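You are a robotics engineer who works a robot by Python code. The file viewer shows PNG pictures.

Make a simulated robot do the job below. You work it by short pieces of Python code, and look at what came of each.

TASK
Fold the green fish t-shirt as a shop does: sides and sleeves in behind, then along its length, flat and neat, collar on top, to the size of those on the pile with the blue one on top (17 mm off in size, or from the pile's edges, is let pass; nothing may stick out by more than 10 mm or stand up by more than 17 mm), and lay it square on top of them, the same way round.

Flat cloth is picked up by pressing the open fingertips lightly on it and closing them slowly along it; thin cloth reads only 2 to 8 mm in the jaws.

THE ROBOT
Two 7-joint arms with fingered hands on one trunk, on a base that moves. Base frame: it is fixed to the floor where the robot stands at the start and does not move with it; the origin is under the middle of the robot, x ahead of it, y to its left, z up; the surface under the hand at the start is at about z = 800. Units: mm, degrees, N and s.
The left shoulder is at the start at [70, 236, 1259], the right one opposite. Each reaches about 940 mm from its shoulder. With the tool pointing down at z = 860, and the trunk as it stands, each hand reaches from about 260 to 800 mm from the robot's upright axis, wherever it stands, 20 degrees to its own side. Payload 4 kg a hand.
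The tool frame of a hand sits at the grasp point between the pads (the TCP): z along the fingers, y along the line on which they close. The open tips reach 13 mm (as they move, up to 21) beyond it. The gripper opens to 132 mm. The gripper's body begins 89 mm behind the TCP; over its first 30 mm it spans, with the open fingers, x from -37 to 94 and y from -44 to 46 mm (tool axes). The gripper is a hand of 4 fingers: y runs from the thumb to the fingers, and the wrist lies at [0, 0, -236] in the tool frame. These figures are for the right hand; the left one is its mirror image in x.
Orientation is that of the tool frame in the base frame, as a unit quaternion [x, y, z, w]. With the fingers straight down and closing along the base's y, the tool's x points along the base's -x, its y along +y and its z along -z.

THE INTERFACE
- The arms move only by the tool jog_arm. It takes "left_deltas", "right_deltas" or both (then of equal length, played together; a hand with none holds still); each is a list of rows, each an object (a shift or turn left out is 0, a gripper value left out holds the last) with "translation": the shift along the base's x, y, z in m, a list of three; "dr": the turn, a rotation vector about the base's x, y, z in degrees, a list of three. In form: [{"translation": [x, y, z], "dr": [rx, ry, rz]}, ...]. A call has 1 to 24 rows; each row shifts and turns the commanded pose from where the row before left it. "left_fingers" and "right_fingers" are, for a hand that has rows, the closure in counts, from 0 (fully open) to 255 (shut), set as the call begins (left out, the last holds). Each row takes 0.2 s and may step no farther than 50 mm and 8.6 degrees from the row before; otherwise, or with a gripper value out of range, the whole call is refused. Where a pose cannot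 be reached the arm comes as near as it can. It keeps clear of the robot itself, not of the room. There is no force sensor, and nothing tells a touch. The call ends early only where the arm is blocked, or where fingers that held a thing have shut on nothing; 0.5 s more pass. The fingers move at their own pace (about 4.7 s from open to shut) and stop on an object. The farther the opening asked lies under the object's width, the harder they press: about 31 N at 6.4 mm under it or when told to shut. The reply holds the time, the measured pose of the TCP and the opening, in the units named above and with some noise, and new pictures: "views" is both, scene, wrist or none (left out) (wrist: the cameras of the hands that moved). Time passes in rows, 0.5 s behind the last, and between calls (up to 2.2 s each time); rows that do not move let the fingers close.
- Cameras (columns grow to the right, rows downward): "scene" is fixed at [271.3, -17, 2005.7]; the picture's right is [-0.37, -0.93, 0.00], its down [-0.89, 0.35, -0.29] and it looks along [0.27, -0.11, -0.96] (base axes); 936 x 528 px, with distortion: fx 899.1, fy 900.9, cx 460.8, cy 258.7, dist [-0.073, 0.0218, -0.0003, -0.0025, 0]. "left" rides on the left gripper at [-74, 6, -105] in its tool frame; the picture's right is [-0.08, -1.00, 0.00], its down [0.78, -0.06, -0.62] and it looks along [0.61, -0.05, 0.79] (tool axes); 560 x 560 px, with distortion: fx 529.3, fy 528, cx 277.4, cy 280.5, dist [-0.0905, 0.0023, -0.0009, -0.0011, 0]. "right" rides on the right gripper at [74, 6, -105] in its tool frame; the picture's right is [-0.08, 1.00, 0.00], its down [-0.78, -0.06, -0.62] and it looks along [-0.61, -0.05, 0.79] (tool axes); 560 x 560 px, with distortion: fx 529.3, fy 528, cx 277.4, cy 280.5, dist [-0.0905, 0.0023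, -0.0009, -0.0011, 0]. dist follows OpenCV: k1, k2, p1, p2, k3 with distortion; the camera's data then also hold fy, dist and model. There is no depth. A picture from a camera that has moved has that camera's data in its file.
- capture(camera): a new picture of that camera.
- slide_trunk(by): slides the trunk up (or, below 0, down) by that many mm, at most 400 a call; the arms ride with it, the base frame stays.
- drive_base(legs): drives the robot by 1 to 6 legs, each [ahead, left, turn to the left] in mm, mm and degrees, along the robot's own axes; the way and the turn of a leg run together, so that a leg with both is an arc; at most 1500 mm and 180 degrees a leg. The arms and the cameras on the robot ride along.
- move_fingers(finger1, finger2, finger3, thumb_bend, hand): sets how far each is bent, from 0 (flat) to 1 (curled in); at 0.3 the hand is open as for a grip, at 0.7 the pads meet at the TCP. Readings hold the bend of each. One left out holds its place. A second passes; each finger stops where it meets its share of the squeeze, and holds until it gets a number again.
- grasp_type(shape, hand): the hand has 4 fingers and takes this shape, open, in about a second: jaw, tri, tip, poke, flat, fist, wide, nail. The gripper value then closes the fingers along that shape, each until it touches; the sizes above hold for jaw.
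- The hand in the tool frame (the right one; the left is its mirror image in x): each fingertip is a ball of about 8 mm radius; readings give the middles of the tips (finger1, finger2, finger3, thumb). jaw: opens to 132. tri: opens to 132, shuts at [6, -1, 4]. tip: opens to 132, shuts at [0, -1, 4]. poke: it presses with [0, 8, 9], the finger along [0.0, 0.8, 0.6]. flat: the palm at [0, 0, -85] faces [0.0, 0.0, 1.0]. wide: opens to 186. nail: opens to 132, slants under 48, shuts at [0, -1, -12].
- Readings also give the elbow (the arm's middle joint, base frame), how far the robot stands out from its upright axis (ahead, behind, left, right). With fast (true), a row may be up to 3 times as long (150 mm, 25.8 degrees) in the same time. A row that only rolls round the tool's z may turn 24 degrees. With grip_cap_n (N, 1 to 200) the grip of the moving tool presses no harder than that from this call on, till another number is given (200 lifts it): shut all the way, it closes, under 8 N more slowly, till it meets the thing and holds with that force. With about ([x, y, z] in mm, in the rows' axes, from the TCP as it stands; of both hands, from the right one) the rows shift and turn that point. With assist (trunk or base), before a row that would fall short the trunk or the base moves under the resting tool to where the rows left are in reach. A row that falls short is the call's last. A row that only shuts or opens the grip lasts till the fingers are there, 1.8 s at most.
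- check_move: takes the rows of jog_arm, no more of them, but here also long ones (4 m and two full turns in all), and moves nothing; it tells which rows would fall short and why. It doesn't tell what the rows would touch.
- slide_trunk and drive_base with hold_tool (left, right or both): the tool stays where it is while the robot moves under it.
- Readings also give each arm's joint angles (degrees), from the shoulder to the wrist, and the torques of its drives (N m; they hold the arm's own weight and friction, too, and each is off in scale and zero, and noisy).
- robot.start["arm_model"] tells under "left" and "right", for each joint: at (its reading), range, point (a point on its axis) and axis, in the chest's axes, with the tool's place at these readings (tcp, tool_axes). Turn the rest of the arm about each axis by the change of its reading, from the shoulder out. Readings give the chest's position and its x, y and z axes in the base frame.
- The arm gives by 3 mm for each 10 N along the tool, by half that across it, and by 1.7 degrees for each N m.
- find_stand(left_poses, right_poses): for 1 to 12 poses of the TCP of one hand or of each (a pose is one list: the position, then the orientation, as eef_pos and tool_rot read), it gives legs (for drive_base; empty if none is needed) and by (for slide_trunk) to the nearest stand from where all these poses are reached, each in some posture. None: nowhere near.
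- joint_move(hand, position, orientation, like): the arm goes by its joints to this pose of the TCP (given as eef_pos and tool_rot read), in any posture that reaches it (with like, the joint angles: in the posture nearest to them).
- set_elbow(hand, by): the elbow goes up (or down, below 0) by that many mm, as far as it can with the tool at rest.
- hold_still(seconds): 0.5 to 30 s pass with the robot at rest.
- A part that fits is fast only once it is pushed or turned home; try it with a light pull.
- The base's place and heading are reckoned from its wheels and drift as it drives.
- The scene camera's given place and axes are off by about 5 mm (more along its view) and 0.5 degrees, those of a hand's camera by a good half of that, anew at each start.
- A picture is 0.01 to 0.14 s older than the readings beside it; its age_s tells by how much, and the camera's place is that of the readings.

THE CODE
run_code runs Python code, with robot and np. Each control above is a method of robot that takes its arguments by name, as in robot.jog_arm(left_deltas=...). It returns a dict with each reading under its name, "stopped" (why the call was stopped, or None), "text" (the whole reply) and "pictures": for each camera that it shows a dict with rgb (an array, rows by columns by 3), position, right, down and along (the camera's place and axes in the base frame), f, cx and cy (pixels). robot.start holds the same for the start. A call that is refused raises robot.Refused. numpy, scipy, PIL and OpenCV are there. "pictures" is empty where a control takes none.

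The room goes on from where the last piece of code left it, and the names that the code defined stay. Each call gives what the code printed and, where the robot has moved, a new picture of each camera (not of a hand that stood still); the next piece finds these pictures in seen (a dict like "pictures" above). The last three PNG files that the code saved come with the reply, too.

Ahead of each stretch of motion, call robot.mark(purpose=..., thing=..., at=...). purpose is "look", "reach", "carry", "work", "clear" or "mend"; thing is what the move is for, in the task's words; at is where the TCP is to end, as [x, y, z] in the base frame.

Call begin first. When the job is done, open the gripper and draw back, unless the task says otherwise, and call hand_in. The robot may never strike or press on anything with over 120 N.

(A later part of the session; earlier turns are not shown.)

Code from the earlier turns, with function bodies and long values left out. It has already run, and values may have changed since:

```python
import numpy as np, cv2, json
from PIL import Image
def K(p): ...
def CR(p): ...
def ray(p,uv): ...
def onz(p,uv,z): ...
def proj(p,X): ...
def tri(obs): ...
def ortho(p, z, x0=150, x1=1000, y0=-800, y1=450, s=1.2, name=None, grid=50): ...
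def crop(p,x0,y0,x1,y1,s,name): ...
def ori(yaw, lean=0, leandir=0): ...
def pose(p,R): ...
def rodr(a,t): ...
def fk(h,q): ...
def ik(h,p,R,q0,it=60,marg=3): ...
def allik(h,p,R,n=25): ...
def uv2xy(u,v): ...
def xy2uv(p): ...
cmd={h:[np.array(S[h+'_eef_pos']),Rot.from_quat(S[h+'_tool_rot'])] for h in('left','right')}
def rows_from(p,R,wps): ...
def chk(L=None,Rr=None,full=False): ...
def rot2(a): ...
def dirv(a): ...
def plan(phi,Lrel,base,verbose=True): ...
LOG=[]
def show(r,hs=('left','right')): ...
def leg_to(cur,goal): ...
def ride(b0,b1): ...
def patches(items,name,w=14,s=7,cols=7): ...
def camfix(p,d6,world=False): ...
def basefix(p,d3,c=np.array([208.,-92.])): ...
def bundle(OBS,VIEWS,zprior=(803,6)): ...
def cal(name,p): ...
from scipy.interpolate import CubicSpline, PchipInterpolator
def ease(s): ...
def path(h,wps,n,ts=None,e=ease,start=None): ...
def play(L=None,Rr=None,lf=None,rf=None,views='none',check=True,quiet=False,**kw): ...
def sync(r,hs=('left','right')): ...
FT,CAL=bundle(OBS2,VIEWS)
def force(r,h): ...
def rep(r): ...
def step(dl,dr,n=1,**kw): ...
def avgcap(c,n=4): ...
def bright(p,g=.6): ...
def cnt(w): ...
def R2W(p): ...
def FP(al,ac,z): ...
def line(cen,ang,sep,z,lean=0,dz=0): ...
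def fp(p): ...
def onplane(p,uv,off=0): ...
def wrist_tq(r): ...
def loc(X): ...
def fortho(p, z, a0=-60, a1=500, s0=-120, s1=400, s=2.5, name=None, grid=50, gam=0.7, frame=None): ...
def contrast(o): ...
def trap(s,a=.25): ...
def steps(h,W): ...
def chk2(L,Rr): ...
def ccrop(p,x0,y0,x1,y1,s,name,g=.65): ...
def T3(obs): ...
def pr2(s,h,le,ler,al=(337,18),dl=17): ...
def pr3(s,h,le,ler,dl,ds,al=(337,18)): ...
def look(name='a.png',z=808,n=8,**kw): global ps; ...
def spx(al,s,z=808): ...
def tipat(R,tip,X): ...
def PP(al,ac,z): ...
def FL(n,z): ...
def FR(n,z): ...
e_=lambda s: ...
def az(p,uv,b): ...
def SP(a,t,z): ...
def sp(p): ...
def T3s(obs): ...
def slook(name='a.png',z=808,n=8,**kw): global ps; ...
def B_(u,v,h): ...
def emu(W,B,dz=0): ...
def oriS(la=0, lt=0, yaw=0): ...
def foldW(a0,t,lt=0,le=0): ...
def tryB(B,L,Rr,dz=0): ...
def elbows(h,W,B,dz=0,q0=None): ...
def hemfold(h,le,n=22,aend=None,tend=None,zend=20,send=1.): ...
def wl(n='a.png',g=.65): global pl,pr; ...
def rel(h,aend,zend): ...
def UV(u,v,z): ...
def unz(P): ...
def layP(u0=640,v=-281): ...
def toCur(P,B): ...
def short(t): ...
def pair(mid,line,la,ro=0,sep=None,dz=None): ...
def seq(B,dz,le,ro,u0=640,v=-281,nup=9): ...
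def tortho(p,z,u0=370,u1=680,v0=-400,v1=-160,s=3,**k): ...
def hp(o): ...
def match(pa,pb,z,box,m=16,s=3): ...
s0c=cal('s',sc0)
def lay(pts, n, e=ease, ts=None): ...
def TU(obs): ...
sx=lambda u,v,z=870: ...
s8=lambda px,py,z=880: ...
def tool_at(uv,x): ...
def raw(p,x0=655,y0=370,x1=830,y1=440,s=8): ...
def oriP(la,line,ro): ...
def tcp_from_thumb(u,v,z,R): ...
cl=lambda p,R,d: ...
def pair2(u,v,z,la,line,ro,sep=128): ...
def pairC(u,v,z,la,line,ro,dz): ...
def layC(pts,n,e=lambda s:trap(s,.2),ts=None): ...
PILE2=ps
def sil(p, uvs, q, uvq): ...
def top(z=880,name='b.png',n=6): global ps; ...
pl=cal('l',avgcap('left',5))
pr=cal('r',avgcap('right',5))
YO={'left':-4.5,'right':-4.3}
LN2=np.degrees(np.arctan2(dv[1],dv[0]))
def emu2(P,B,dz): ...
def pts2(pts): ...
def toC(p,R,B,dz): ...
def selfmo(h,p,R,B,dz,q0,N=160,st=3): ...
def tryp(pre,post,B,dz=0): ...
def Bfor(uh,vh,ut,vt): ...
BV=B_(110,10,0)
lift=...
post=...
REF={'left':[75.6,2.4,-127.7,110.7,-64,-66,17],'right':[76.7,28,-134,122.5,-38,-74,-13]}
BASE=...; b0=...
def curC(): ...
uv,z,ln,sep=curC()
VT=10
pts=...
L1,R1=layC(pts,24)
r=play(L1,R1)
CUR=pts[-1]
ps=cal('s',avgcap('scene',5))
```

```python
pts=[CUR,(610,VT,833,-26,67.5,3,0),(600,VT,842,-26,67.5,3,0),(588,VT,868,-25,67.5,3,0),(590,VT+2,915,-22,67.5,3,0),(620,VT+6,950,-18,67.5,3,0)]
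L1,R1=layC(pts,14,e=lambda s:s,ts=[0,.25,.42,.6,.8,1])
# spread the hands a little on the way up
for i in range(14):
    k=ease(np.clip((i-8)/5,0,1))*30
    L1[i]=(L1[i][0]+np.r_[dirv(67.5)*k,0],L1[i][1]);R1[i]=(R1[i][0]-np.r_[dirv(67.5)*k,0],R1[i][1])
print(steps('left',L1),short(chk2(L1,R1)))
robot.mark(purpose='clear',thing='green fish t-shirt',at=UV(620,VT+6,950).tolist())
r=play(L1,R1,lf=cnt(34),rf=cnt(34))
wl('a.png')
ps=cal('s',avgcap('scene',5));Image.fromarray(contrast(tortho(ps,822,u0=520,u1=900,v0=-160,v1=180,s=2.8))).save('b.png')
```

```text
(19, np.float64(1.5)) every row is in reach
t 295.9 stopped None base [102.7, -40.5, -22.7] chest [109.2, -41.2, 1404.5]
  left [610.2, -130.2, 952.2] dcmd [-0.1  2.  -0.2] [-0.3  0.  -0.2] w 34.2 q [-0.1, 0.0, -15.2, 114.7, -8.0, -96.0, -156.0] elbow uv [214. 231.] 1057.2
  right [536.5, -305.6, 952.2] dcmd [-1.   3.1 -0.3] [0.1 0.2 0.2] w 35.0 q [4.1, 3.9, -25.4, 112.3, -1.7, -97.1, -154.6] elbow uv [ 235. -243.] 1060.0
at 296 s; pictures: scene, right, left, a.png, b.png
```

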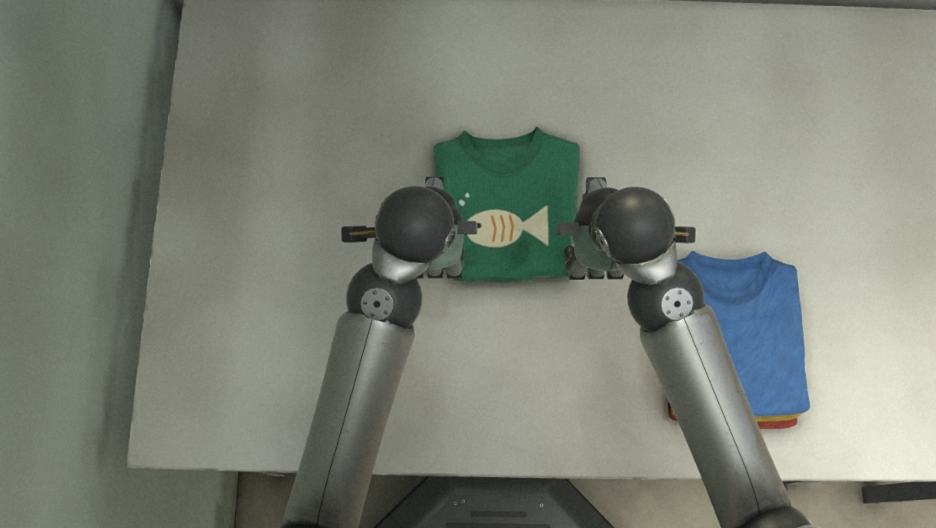

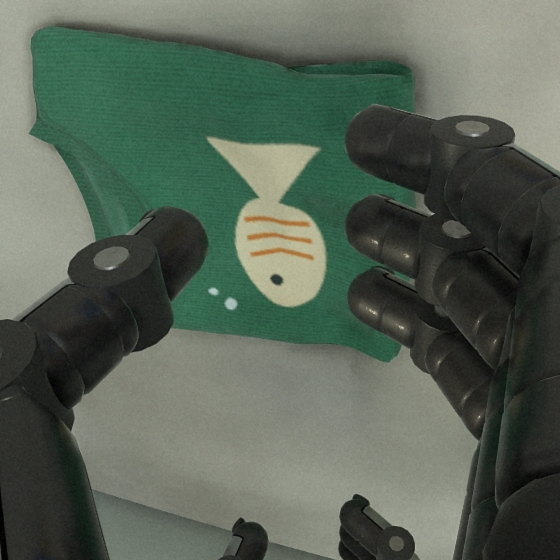

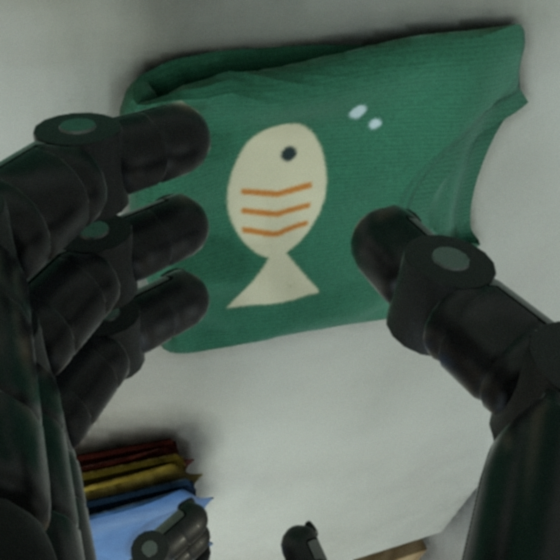

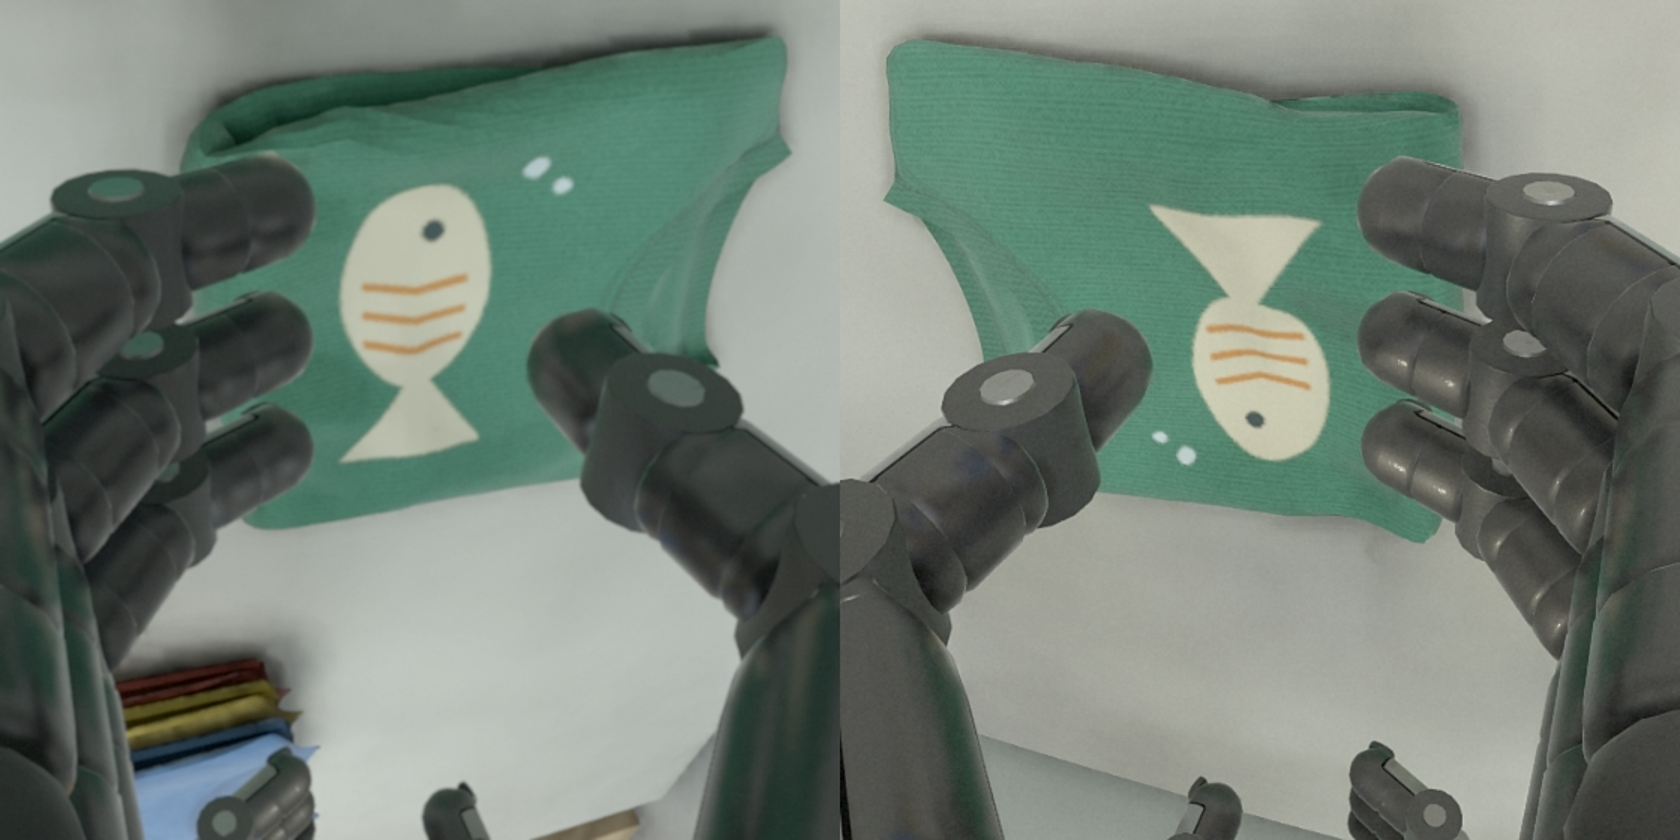

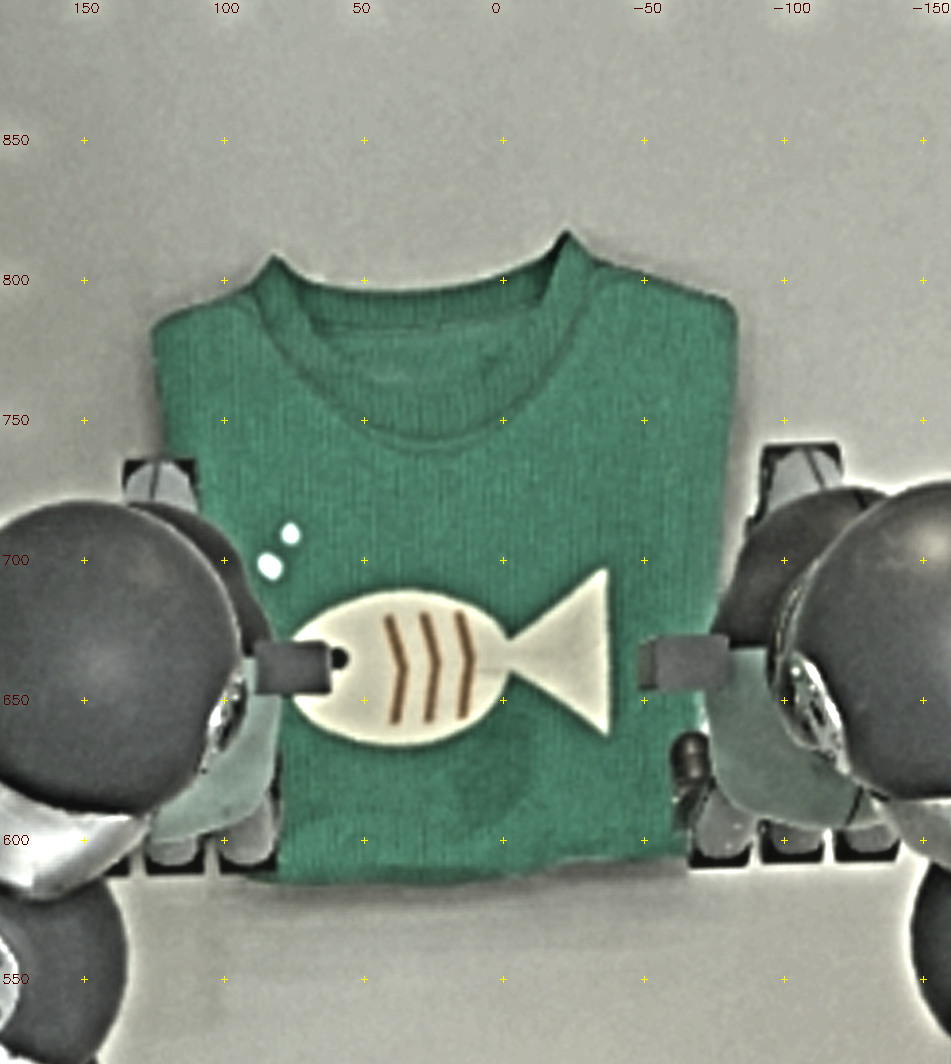

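```python
r=LOG[-1]
for h in ('left','right'):
    s=selfmo(h,cmd[h][0],cmd[h][1],BASE,147,r[h+'_joint angles'])
    print(h)
    for q,el in s[::max(1,len(s)//9)]+s[-1:]: print('   ',q.round(0),el.round(0))
print(CAL)
```

```text
left
    [   7.  -20.   12.  106.  -82. -104. -113.] [ 142.  123. 1084.]
    [   5.  -17.    7.  108.  -73. -102. -117.] [ 133.  142. 1076.]
    [   4.  -14.    3.  109.  -64. -100. -122.] [ 125.  158. 1071.]
    [   3.  -11.   -0.  110.  -54.  -99. -127.] [ 119.  173. 1066.]
    [   2.   -8.   -4.  111.  -44.  -98. -133.] [ 114.  187. 1063.]
    [   1.   -6.   -7.  112.  -35.  -97. -139.] [ 110.  200. 1061.]
    [   1.   -3.  -10.  112.  -25.  -96. -144.] [ 107.  212. 1060.]
    [   1.   -1.  -14.  113.  -16.  -96. -150.] [ 107.  224. 1059.]
    [   1.    1.  -17.  113.   -6.  -96. -156.] [ 108.  235. 1059.]
    [   2.    3.  -20.  113.    4.  -96. -162.] [ 112.  245. 1059.]
    [   3.    5.  -24.  113.   14.  -96. -168.] [ 117.  254. 1060.]
    [   3.    6.  -25.  113.   18.  -96. -171.] [ 120.  259. 1061.]
right
    [   8.  -19.    6.  104.  -83. -105. -108.] [ 147. -122. 1084.]
    [   6.  -14.    1.  106.  -72. -102. -114.] [ 139. -146. 1075.]
    [   5.  -11.   -4.  107.  -60. -100. -120.] [ 132. -167. 1069.]
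    [   4.   -7.   -8.  109.  -48.  -99. -127.] [ 126. -185. 1065.]
    [   3.   -4.  -13.  110.  -36.  -98. -135.] [ 123. -201. 1062.]
    [   3.   -1.  -17.  111.  -24.  -97. -142.] [ 121. -216. 1061.]
    [   4.    1.  -21.  111.  -12.  -97. -149.] [ 123. -230. 1061.]
    [   4.    4.  -25.  111.    0.  -97. -157.] [ 127. -242. 1062.]
    [   6.    6.  -29.  111.   12.  -97. -164.] [ 134. -253. 1064.]
    [   8.    8.  -34.  111.   24.  -97. -171.] [ 143. -263. 1066.]
    [   8.    8.  -34.  111.   24.  -97. -171.] [ 143. -263. 1066.]
{'s': array([ 0.8456796 , -0.01320365,  0.52310756, -0.02754126, -0.25869462,
        0.52246446]), 'l': array([-1.60971897,  0.81405598,  5.46370832,  0.02071028, -0.00634126,
       -0.02596615]), 'r': array([-1.35046156,  2.70597169, -0.81511094,  0.08206334,  0.11845346,
       -0.03551886]), 'b': array([-0.21448593, -4.87061562, -0.11472695])}
at 296 s; pictures: none, as the robot has not moved
```

```python
lp=lambda x,y:((x+.5)/1.5-.5,(y+.5)/1.5-.5)
rp=lambda x,y:((x-840+.5)/1.5-.5,(y+.5)/1.5-.5)
F={'eye':(lp(433,230),rp(1255,419),(665,59)),'tailfar':(lp(479,439),rp(1150,205),(697,-37)),'tailnear':(lp(342,461),rp(1319,220),(637.5,-37.5)),'bub1':(lp(537,167),rp(1186,455),(698,83.5)),'bub2':(lp(562,185),rp(1160,437),(709.5,76))}
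for k,(a,b,c) in F.items():
    X,e=tri([(pl,a),(pr,b)]);s=sx(*c,822);Y=onz(ps,s,X[2])
    print(k,TU([(pl,a),(pr,b)]),'scene at that z',xy2uv(Y).round(1))
print('tipL',TU([(pl,lp(791,152)),(ps,sx(808,82,822))]));print('tipR',TU([(pr,rp(884,199)),(ps,sx(817.5,-23,822))]),TU([(pr,rp(884,199)),(pl,lp(718,362))]))
print('cornerL',TU([(pl,lp(783,40)),(ps,sx(783,125,822))]));print('cornerR',TU([(pr,rp(899,43)),(ps,sx(790,-82,822))]))
```

```text
eye ([667.6, 59.3], np.float64(816.6), [0.9, 0.9]) scene at that z [666.9  58.9]
tailfar ([697.4, -37.5], np.float64(824.4), [0.9, 0.9]) scene at that z [696.1 -36.8]
tailnear ([637.8, -38.1], np.float64(824.6), [0.8, 0.8]) scene at that z [636.7 -37.2]
bub1 ([699.5, 83.3], np.float64(821.3), [1.0, 1.0]) scene at that z [698.2  83.5]
bub2 ([711.2, 75.9], np.float64(820.5), [0.8, 0.8]) scene at that z [710.1  76. ]
tipL ([812.2, 82.8], np.float64(814.8), [1.1, 1.1])
tipR ([822.5, -24.5], np.float64(813.5), [1.2, 1.2]) ([825.3, -24.1], np.float64(811.6), [0.3, 0.3])
cornerL ([784.7, 125.8], np.float64(819.4), [0.8, 0.8])
cornerR ([798.0, -84.8], np.float64(805.6), [0.8, 0.8])
at 296 s; pictures: none, as the robot has not moved
```

```python
def oriU(la,ro=0,yaw=0): return oriP(la,69.5+67.5-LN2+yaw,ro)
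R=oriU(0,0);print(np.round([xy2uv(R.apply(a))-xy2uv(np.zeros(3)) for a in np.eye(3)],3))
TG={'left':(UV(768,132,950),oriU(-6,22)),'right':(UV(778,-92,950),oriU(-6,-22))}
QQ={}
for h,sg in(('left',1),('right',-1)):
    p,R=TG[h];print(h,'tool z uv',(xy2uv(R.apply([0,0,1]))-xy2uv(np.zeros(3))).round(2))
    e=elbows(h,[(p,R)],BASE,147,REF[h]);print(e)
    s=selfmo(h,p,R,BASE,147,e[0][3])
    for q,el in s[::max(1,len(s)//7)]+s[-1:]: print('   ',q.round(0),el.round(0))
    QQ[h]=e[0][3]
```

```text
[[ 0.023 -1.   ]
 [-1.    -0.023]
 [ 0.     0.   ]]
left tool z uv [ 0.11 -0.38]
[([507.0, 363.0], 1382, 0, [89.0, 25.0, -124.0, 68.0, -35.0, 21.0, -37.0])]
    [ 49.  14. -22.  49. -84. -43. -88.] [ 348.  311. 1207.]
    [ 54.  20. -40.  52. -79. -27. -80.] [ 355.  336. 1229.]
    [ 60.  24. -59.  55. -73. -13. -72.] [ 363.  356. 1257.]
    [ 68.  27. -78.  59. -65.  -1. -64.] [ 372.  369. 1290.]
    [ 76.  28. -96.  63. -55.  10. -54.] [ 382.  374. 1326.]
    [  84.   27. -114.   66.  -43.   18.  -43.] [ 391.  369. 1362.]
    [  92.   23. -131.   69.  -29.   23.  -32.] [ 399.  355. 1396.]
    [  97.   19. -145.   71.  -15.   26.  -21.] [ 405.  334. 1421.]
right tool z uv [0.09 0.37]
[([514.0, -322.0], 1368, 0, [86.0, 20.0, -119.0, 61.0, -41.0, 22.0, -42.0])]
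    [  36.  -15.   20.   65.  -21.  -95. -171.] [ 293. -150. 1151.]
    [  40.  -11.   25.   56.  -56.  -92. -140.] [ 315. -176. 1164.]
    [  47.   -1.   10.   43.  -78.  -75. -111.] [ 344. -230. 1191.]
    [ 53.   9. -22.  41. -81. -46. -93.] [ 363. -275. 1221.]
    [ 61.  17. -55.  46. -75. -18. -79.] [ 377. -306. 1259.]
    [ 73.  21. -88.  53. -62.   6. -62.] [ 392. -325. 1309.]
    [  86.   20. -119.   61.  -41.   22.  -42.] [ 404. -323. 1367.]
    [  96.   13. -147.   65.  -14.   29.  -19.] [ 413. -291. 1416.]
    [  96.   13. -147.   65.  -14.   29.  -19.] [ 413. -291. 1416.]
at 296 s; pictures: none, as the robot has not moved
```

```python
robot.mark(purpose='reach',thing='green fish t-shirt',at=UV(773,20,875).tolist())
for h in('left','right'):
    p,R=TG[h]
    r=robot.joint_move(hand=h,position=p.tolist(),orientation=R.as_quat().tolist(),like=[float(x) for x in QQ[h]])
    cmd[h]=[p.copy(),R];show(r,(h,))
    if r['stopped']: print(r['text'][:400]);break
else:
    r=robot.slide_trunk(by=-77)
    for h in cmd: cmd[h][0][2]-=77
    show(r)
wl('a.png')
```

```text
t 299.8 stopped None base [102.7, -40.5, -22.7] chest [110.2, -41.0, 1405.0]
  left [760.2, -170.7, 950.3] dcmd [0.1 1.2 0.3] [-0. -0. -0.] w 34.2 q [88.6, 26.9, -121.9, 70.1, -37.0, 19.1, -38.0] elbow uv [506. 371.] 1381.0
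t 304.0 stopped None base [102.7, -40.5, -22.7] chest [111.5, -42.2, 1404.8]
  right [683.6, -382.3, 949.4] dcmd [ 0.   0.4 -0.6] [-0.2 -0.2 -0.2] w 35.0 q [85.7, 21.3, -116.5, 63.9, -42.4, 18.7, -42.3] elbow uv [ 513. -333.] 1365.9
t 305.7 stopped None base [102.7, -40.5, -22.7] chest [111.2, -41.9, 1328.5]
  left [760.3, -171.7, 873.9] dcmd [0.2 0.2 0.9] [ 0.  -0.1 -0. ] w 34.2 q [88.7, 26.9, -122.0, 70.4, -36.8, 19.0, -37.9] elbow uv [506. 371.] 1304.9
  right [683.6, -382.1, 873.7] dcmd [0.  0.6 0.7] [-0.2  0.1 -0.1] w 35.0 q [85.7, 21.1, -116.5, 63.6, -42.6, 18.9, -42.3] elbow uv [ 513. -333.] 1289.9
at 306 s; pictures: scene, right, left, a.png
```

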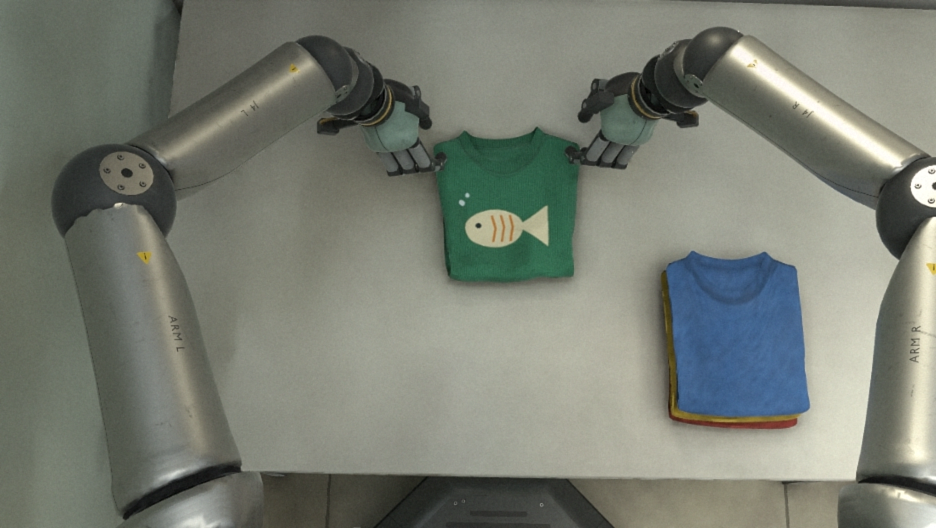

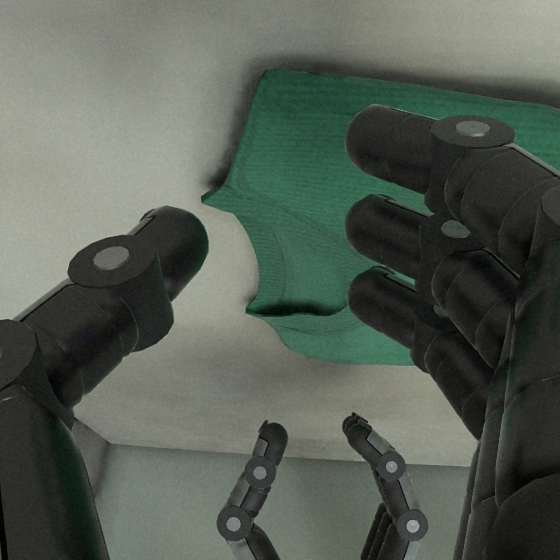

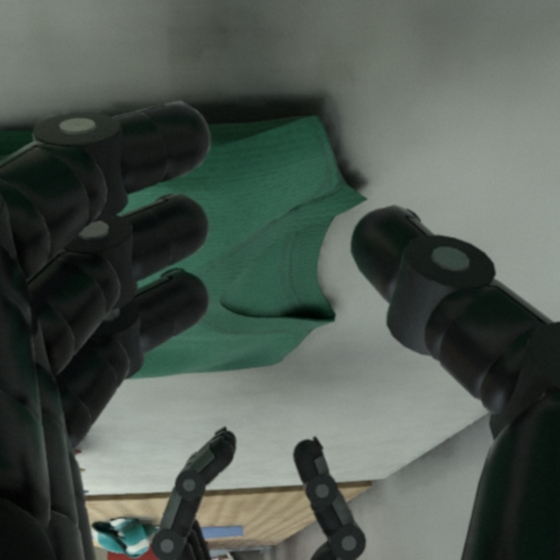

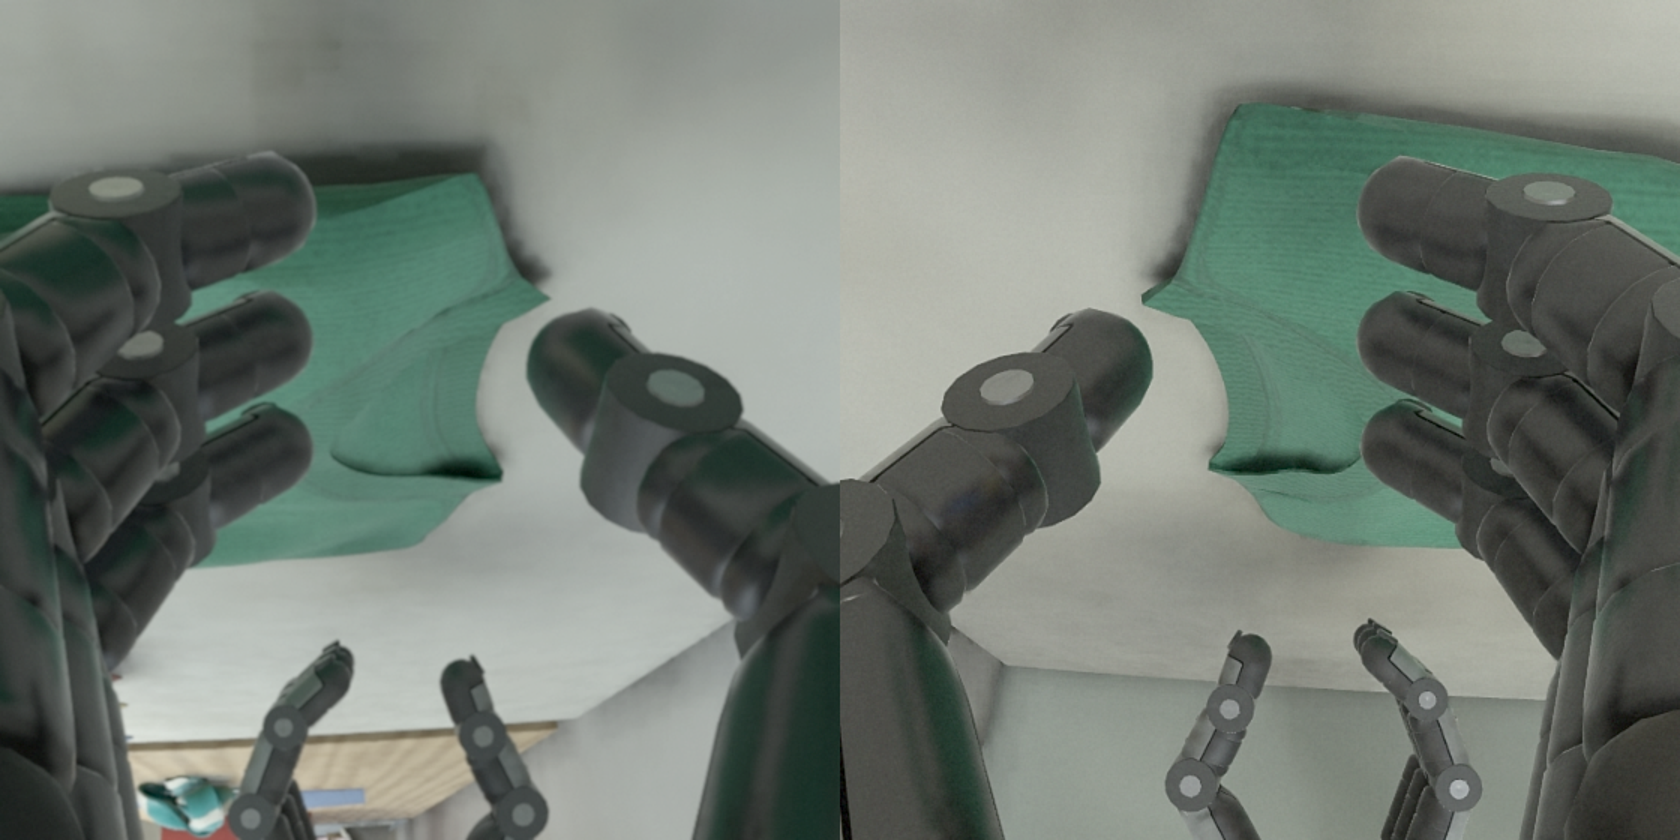

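```python
ps=cal('s',avgcap('scene',8));PS3=ps
Image.fromarray(np.hstack([contrast(tortho(ps,818,u0=560,u1=850,v0=-120,v1=160,s=3)),contrast(tortho(ps,861,u0=370,u1=660,v0=-400,v1=-160,s=3))])).save('b.png')
print('cornerL',TU([(pl,lp(476,175)),(ps,sx(783,125,822))]),'tipL',TU([(pl,lp(550,298)),(pr,rp(1209,467))]))
print('cornerR',TU([(pr,rp(1240,104)),(ps,sx(791,-81,822))]),'tipR',TU([(pr,rp(1141,300)),(pl,lp(502,477))]))
for nm,pp in(('PILE2',PILE2),('s0c',s0c)):
    print(nm,'collar',match(pp,ps,861,(560,635,-360,-200)),'left',match(pp,ps,861,(560,635,-260,-185)),'right',match(pp,ps,861,(560,635,-385,-310)),'red near',match(pp,ps,820,(370,400,-370,-200)))
Image.fromarray(np.hstack([contrast(tortho(pp,861,u0=370,u1=660,v0=-400,v1=-160,s=2.6)) for pp in(s0c,PILE2,ps)])).save('c.png')
```

```text
cornerL ([783.9, 124.8], np.float64(822.4), [1.0, 1.0]) tipL ([813.2, 72.7], np.float64(812.5), [1.2, 1.2])
cornerR ([794.0, -84.7], np.float64(803.8), [4.9, 4.9]) tipR ([820.1, -32.6], np.float64(815.3), [0.9, 0.9])
PILE2 collar (0.3, 0.0, 0.94) left (0.3, -0.3, 0.97) right (0.0, 0.0, 0.97) red near (0.0, 0.0, 0.99)
s0c collar (-10.3, 0.7, 0.63) left (-7.3, 1.0, 0.82) right (-11.3, 0.7, 0.92) red near (-4.0, 4.7, 0.94)
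at 306 s; pictures: b.png, c.png
```

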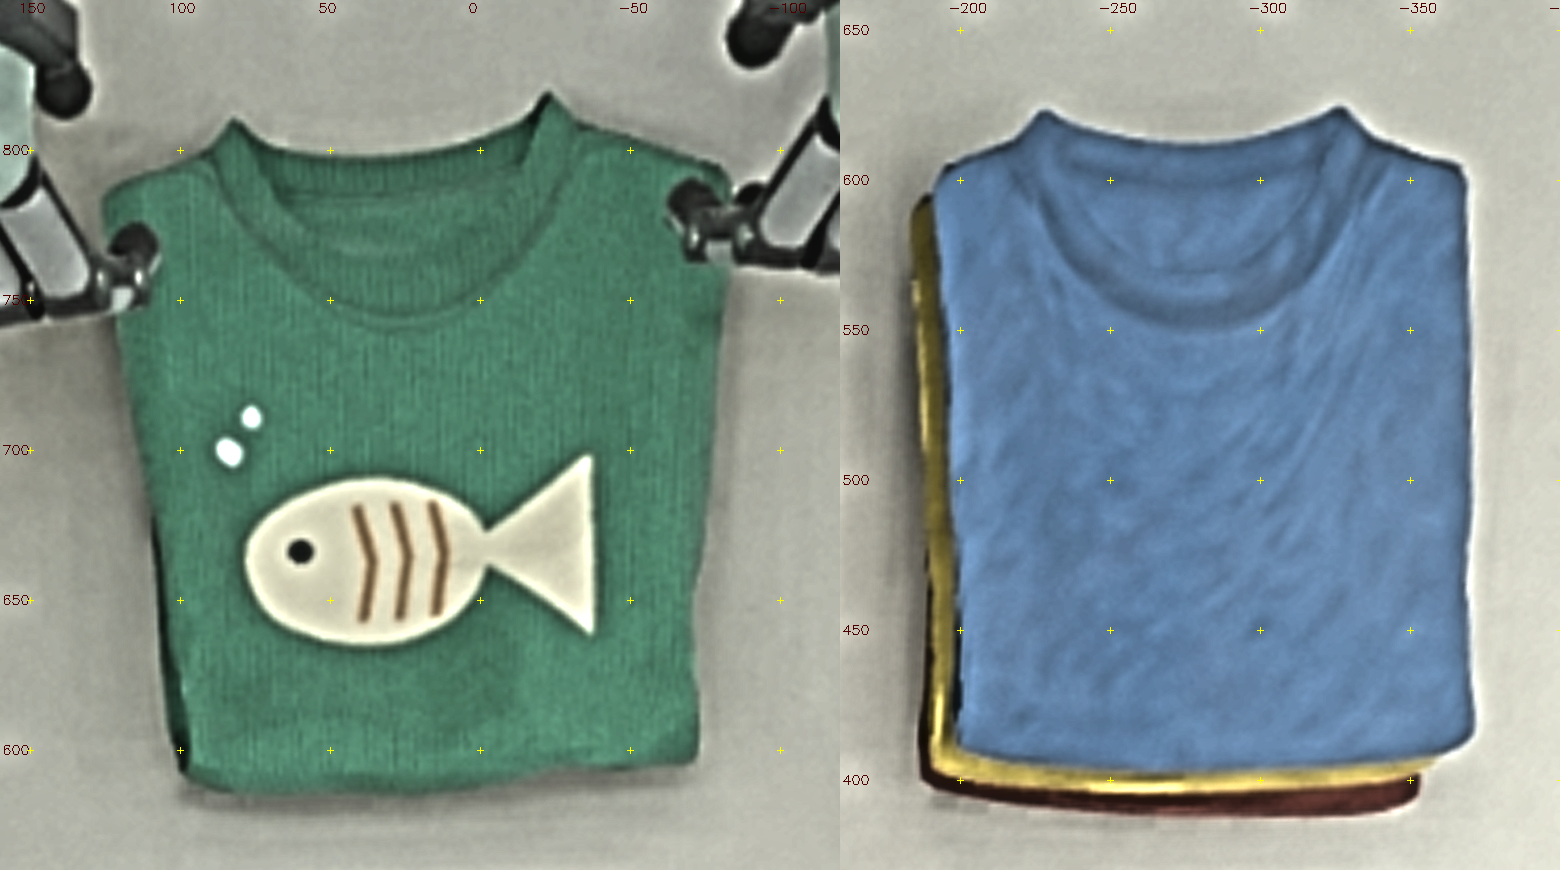

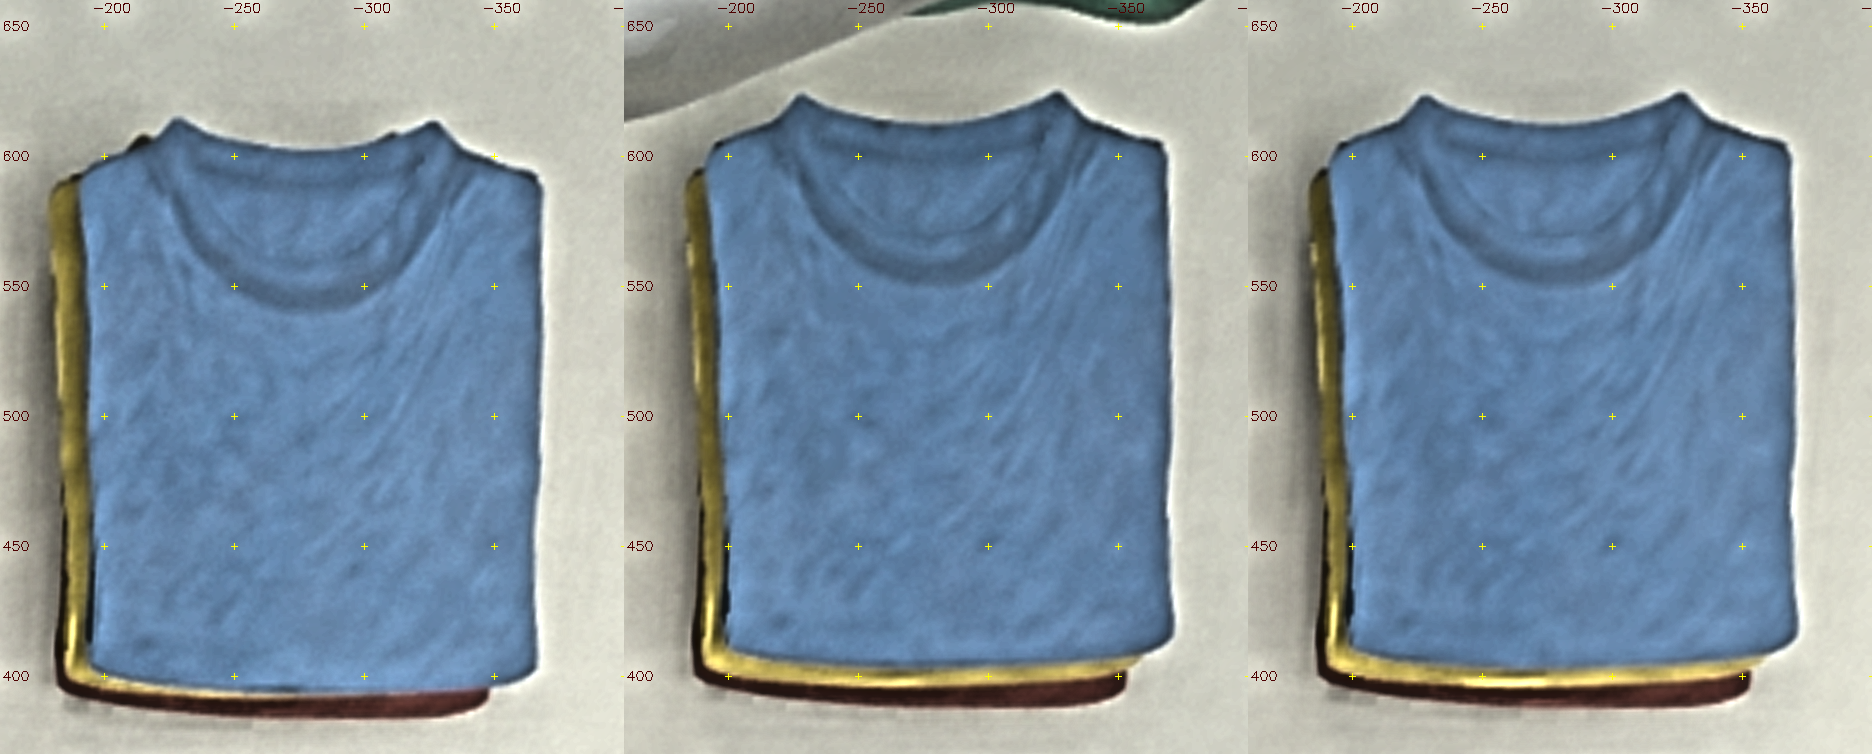

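```python
r=LOG[-1];print(r['left_fingertips'],r['right_fingertips'])
ZT={'left':807.2,'right':803.0}
def thumbpose(h,u,v,zb,la,ro=0,yaw=0,r=None):
    t=np.array((r or LOG[-1])[h+'_fingertips'][3]);R=oriU(la,ro,yaw)
    return UV(u,v,ZT[h]+zb+8)-R.apply(t),R
GL=thumbpose('left',803,111,8,2,1,0);GR=thumbpose('right',811,-70,2.5,7,-1,0)
up=lambda P,d:(P[0]+[0,0,d],P[1])
L1=path('left',[up(GL,26),up(GL,12)],9);R1=path('right',[up(GR,30),up(GR,14)],9)
print(steps('left',L1),steps('right',R1),chk2(L1+[GL],R1+[GR]))
# whole page turn
def turn(h,G,uend,vend,n=20):
    u0,v0=xy2uv(G[0]);return [(UV(u0+(uend-u0)*s,v0+(vend-v0)*s,z),oriU(la,(2 if h=='left' else -2))) for s,z,la in[(.1,G[0][2]+40,0),(.42,965,-4),(.6,965,-6),(1,840,-12)]]
print(chk2(L1[-1:]+[GL]+turn('left',GL,410,105),R1[-1:]+[GR]+turn('right',GR,410,-76)))
```

```text
[[-22.8, 24.9, 4.9], [-0.1, 25.2, 5.4], [22.6, 24.3, 5.3], [0.8, -26.9, 4.5]] [[22.9, 25.5, 4.7], [-0.3, 24.2, 4.8], [-22.9, 24.7, 4.7], [0.1, -27.2, 2.9]]
(7, np.float64(6.3)) (8, np.float64(6.6)) every row is in reach
right hand would fall short: row 4, 5, 6 (row 4: the arm would meet the robot's body; short by 137.0 mm and 3.0 degrees; another posture of the arm reaches the last pose)
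at 306 s; pictures: scene
```

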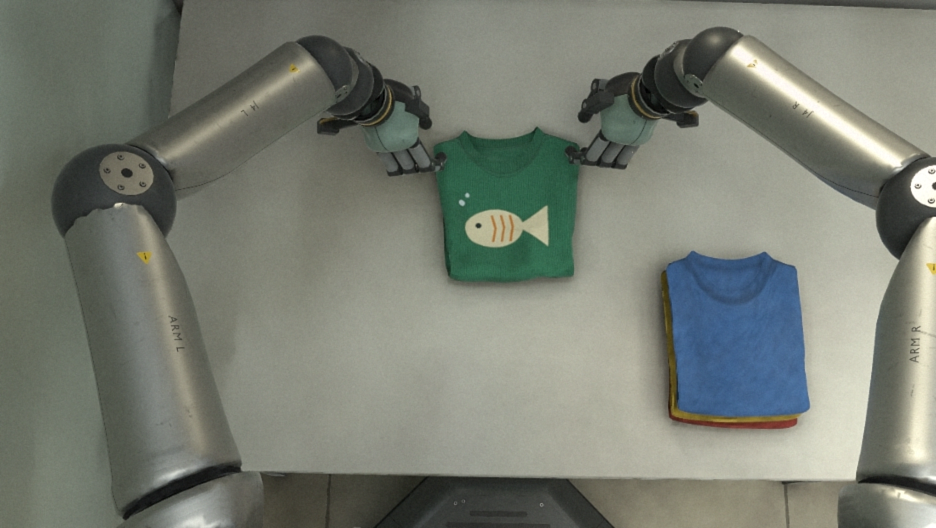

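```python
def turnp(h,P0,uend,vend,n=20,la0=2,le=-12,apex=150,zend=838,ro=2,send=1.):
    u0,v0=xy2uv(P0[0]);z0=P0[0][2];sg=1 if h=='left' else -1
    f=PchipInterpolator([0,.012,.1,.42,.5,.58,1],[z0,z0+8,z0+36,z0+apex-13,z0+apex,z0+apex-9,zend])
    return [(UV(u0+(uend-u0)*s,v0+(vend-v0)*s,float(f(s))),oriU(la0+(le-la0)*ease(s),sg*(1+(ro-1)*min(1,4*s)))) for s in trap(np.arange(1,n+1)/n,.2)*send]
for ro in(2,5):
    print(ro,chk2(L1[2::3]+[GL]+turnp('left',GL,410,108,ro=ro),R1[2::3]+[GR]+turnp('right',GR,410,-73,la0=7,ro=ro)))
```

```text
2 right hand would fall short: row 9, 10, 11, 12, 13, 14, 15, 16, 17, 18, 19, 20, 21, 22, 23, 24 (row 9: the arm would meet the robot's body; short by 11.0 mm and 0.0 degrees; another posture of the arm reaches the last pose)
5 right hand would fall short: row 9, 10, 11, 12, 13, 14, 15, 16, 17, 18, 19, 20, 21, 22, 23, 24 (row 9: the arm would meet the robot's body; short by 11.0 mm and 0.0 degrees; another posture of the arm reaches the last pose)
at 306 s; pictures: scene
```

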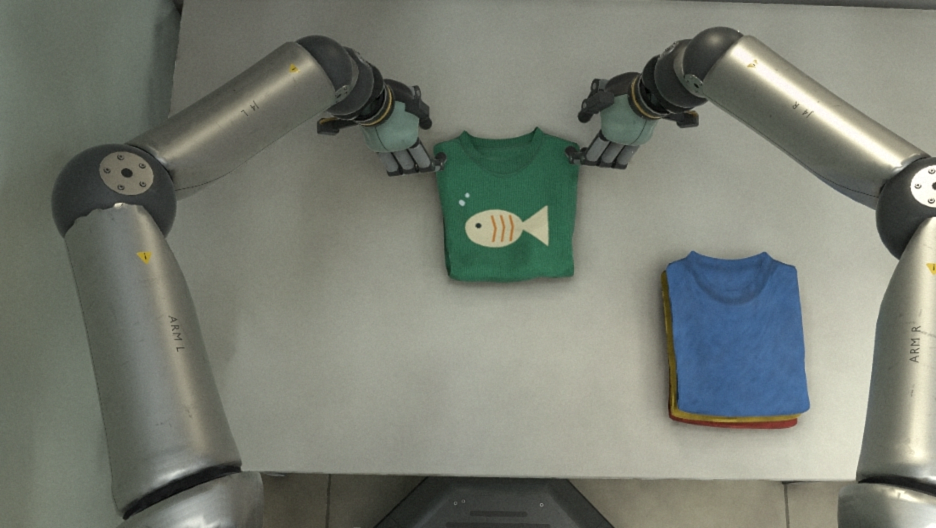

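```python
b=xy2uv(BASE)
for la,dz,du in((7,0,0),(2,0,0),(7,-40,0),(4,-40,0),(7,0,25),(7,-30,20)):
    GR=thumbpose('right',811,-70,2.5,la,-1,0)
    Lx=[up(GL,26),GL]+turnp('left',GL,410,108,ro=3);Rx=[up(GR,30),GR]+turnp('right',GR,410,-73,la0=la,ro=3)
    B=B_(b[0]+du,b[1],BASE[2]+22.5)
    print(la,dz,du,elbows('right',[GR],B,70+dz)[0][3],short(chk2(*emu2((Lx,Rx),B,dz)))[:260])
```

```text
7 0 0 [77.0, -12.0, -144.0, 19.0, -54.0, 46.0, -40.0] right hand X: row 7, 8, 9, 10, 11, 12, 13, 14, 15, 16, 17, 18, 19, 20, 21, 22 (row 7: robot's body; short by 11.0 mm and 0.0 degrees; other posture)
2 0 0 [79.0, -10.0, -144.0, 25.0, -49.0, 40.0, -36.0] right hand X: row 7, 8, 9, 10, 11, 12, 13, 14, 15, 16, 17, 18, 19, 20, 21, 22 (row 7: robot's body; short by 15.0 mm and 0.0 degrees; other posture)
7 -40 0 [81.0, -12.0, -144.0, 20.0, -58.0, 49.0, -42.0] right hand X: row 7, 8, 9, 10, 11, 12, 13, 14, 15, 16, 17, 18, 19, 20, 21, 22 (row 7: joint 5, 6 at its end; short by 32.0 mm and 1.0 degrees; other posture)
4 -40 0 [79.0, -13.0, -144.0, 17.0, -58.0, 47.0, -43.0] every row is in reach
7 0 25 [76.0, -13.0, -144.0, 19.0, -57.0, 46.0, -42.0] right hand X: row 7, 8, 9, 10, 11, 12, 13, 14, 15, 16, 17, 18, 19, 20, 21, 22 (row 7: joint 5, 6 at its end; short by 29.0 mm and 1.0 degrees; other posture)
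7 -30 20 [79.0, -13.0, -144.0, 20.0, -59.0, 48.0, -43.0] every row is in reach
at 306 s; pictures: scene
```

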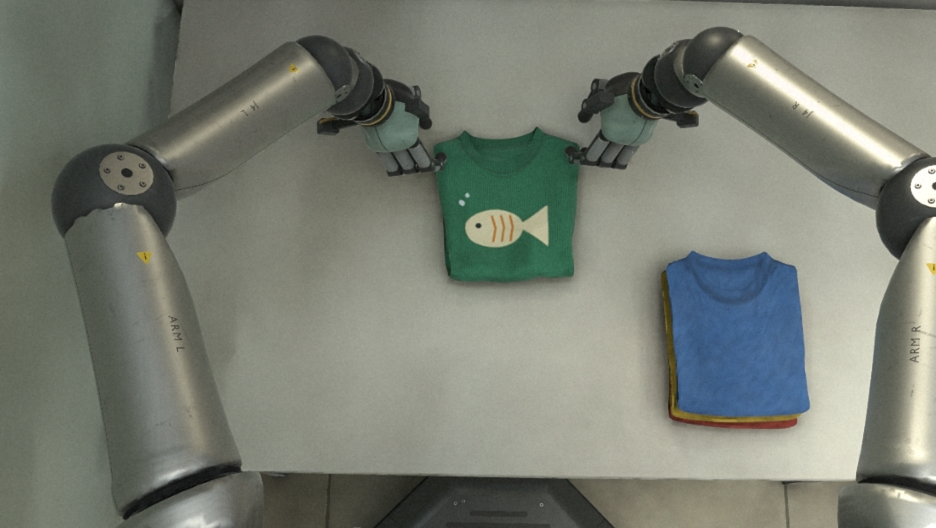

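```python
GR=thumbpose('right',811,-70,2.5,4,-1,0)
for dz,du in((70,0),(30,0),(10,0),(30,20)):
    B=B_(b[0]+du,b[1],BASE[2]+22.5)
    pc,Rc=toC(*GR,B,dz);q=np.array(LOG[-1]['right_joint angles'])
    W=path('right',[GR],8)
    for p,R in W:
        q=ik('right',*toC(p,R,B,dz),q,it=8)[0]
    s=selfmo('right',*GR,B,dz,q)
    print(dz,du,q.round(0))
    for q,el in s[::max(1,len(s)//6)]+s[-1:]: print('   ',q.round(0),el.round(0))
for dz in(-40,-60,-80):
    Lx=[up(GL,26),GL]+turnp('left',GL,410,108,ro=3);Rx=[up(GR,30),GR]+turnp('right',GR,410,-73,la0=4,ro=3)
    print(dz,short(chk2(*emu2((Lx,Rx),BASE,dz)))[:260])
```

```text
70 0 [  76.  -12. -144.   18.  -53.   44.  -40.]
    [  79.  -10. -144.   26.  -50.   42.  -35.] [ 398. -154. 1241.]
    [  79.  -10. -144.   26.  -50.   42.  -35.] [ 398. -154. 1241.]
30 0 [  79.  -13. -144.   18.  -58.   47.  -43.]
    [  83.  -11. -144.   26.  -54.   45.  -38.] [ 402. -149. 1221.]
    [  83.  -11. -144.   26.  -54.   45.  -38.] [ 402. -149. 1221.]
10 0 [  83.  -12. -144.   22.  -58.   47.  -41.]
    [  83.  -12. -144.   22.  -58.   47.  -41.] [ 400. -141. 1204.]
    [  83.  -12. -144.   22.  -58.   47.  -41.] [ 400. -141. 1204.]
30 20 [  83.   -8. -135.   30.  -60.   37.  -42.]
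    [  73.  -18. -147.    2.  -67.   51.  -53.] [ 373. -106. 1170.]
    [  75.  -16. -139.    7.  -68.   44.  -54.] [ 381. -115. 1184.]
    [  78.  -13. -133.   14.  -68.   38.  -54.] [ 391. -130. 1199.]
    [  81.  -10. -132.   23.  -65.   35.  -49.] [ 400. -149. 1214.]
    [  83.   -8. -135.   30.  -60.   37.  -42.] [ 406. -161. 1227.]
    [  86.   -7. -140.   35.  -54.   39.  -35.] [ 409. -168. 1240.]
    [  88.   -7. -145.   40.  -48.   41.  -29.] [ 411. -171. 1251.]
    [  88.   -7. -146.   41.  -46.   42.  -27.] [ 411. -171. 1254.]
-40 every row is in reach
-60 every row is in reach
-80 every row is in reach
at 306 s; pictures: scene
```

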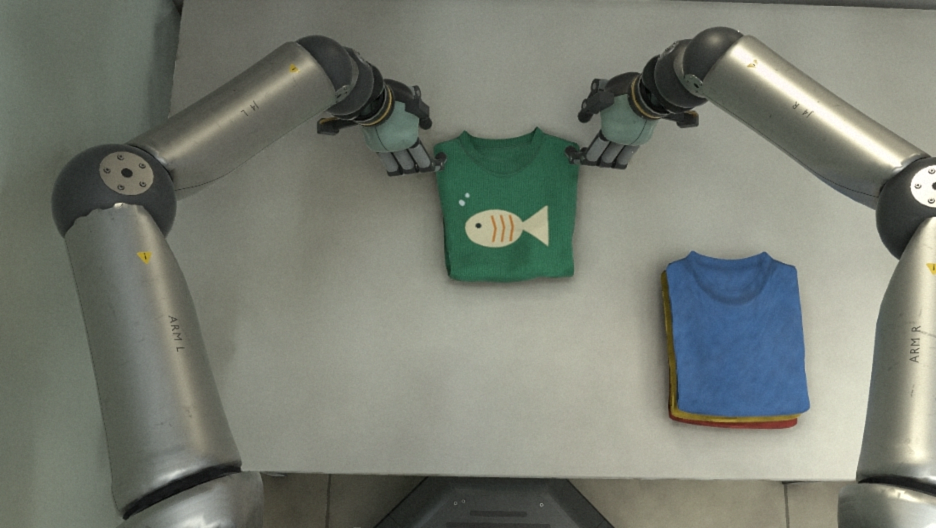

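```python
GR=thumbpose('right',811,-70,2.5,6,-1,0)
for du,dv,dz in((30,15,-40),(40,15,-40),(30,15,-20),(45,15,0)):
    B=B_(b[0]+du,b[1]+dv,0)
    Lx=[up(GL,26),GL]+turnp('left',GL,405,108,ro=3);Rx=[up(GR,30),GR]+turnp('right',GR,405,-73,la0=6,ro=3)
    Lx+=[(UV(365,108,860),oriU(-12,3)),(UV(380,140,930),oriU(-6,3))];Rx+=[(UV(365,-73,860),oriU(-12,-3)),(UV(380,-100,930),oriU(-6,-3))]
    print(du,dv,dz,short(chk2(*emu2((Lx,Rx),B,dz)))[:260])
```

```text
30 15 -40 left hand X: row 23, 24 (row 23: joint 4, 5 at its end; short by 23.0 mm and 0.0 degrees; trunk 100.0 mm) | right hand X: row 23, 24 (row 23: joint 4, 5 at its end; short by 21.0 mm and 0.0 degrees; trunk 100.0 mm)
40 15 -40 left hand X: row 23, 24 (row 23: joint 4, 5 at its end; short by 29.0 mm and 0.0 degrees; trunk 100.0 mm) | right hand X: row 23, 24 (row 23: joint 4, 5 at its end; short by 27.0 mm and 0.0 degrees; trunk 100.0 mm)
30 15 -20 left hand X: row 23, 24 (row 23: robot's body; short by 9.0 mm and 0.0 degrees; trunk 100.0 mm) | right hand X: row 23, 24 (row 23: robot's body; short by 9.0 mm and 0.0 degrees; trunk 100.0 mm)
45 15 0 left hand X: row 23, 24 (row 23: robot's body; short by 19.0 mm and 0.0 degrees; trunk 100.0 mm) | right hand X: row 23, 24 (row 23: robot's body; short by 19.0 mm and 0.0 degrees; trunk 100.0 mm)
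at 306 s; pictures: scene
```

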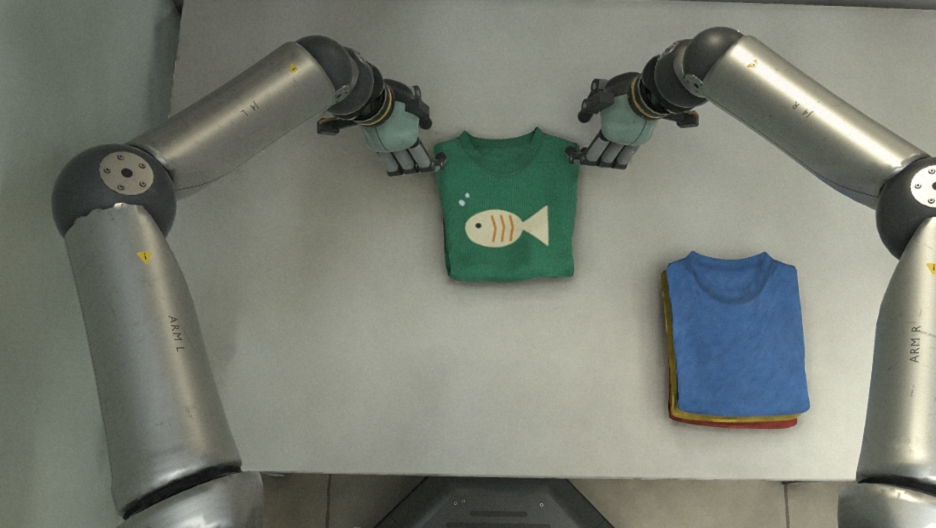

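```python
GR=thumbpose('right',811,-70,2.5,4,-1,0)
for du,dv,dz in((0,0,-40),(0,0,-55),(8,16,-40),(0,16,-30)):
    B=B_(b[0]+du,b[1]+dv,BASE[2]+22.5)
    Lx=[up(GL,26),GL]+turnp('left',GL,405,108,ro=3,le=-8);Rx=[up(GR,30),GR]+turnp('right',GR,405,-73,la0=4,ro=3,le=-8)
    Lx+=[(UV(372,108,865),oriU(-4,3)),(UV(400,140,930),oriU(0,3))];Rx+=[(UV(372,-73,865),oriU(-4,-3)),(UV(400,-100,930),oriU(0,-3))]
    print(du,dv,dz,short(chk2(*emu2((Lx,Rx),B,dz)))[:260])
```

```text
0 0 -40 left hand X: row 24 (row 24: joint 4, 5 at its end; short by 62.0 mm and 3.0 degrees; trunk 50.0 mm)
0 0 -55 left hand X: row 23, 24 (row 23: joint 4, 5 at its end; short by 8.0 mm and 1.0 degrees; trunk 50.0 mm) | right hand X: row 24 (row 24: joint 4, 5 at its end; short by 10.0 mm and 0.0 degrees; trunk 50.0 mm)
8 16 -40 left hand X: row 24 (row 24: joint 4, 5 at its end; short by 57.0 mm and 3.0 degrees; trunk 50.0 mm) | right hand X: row 24 (row 24: joint 4, 5 at its end; short by 48.0 mm and 2.0 degrees; trunk 50.0 mm)
0 16 -30 every row is in reach
at 306 s; pictures: scene
```

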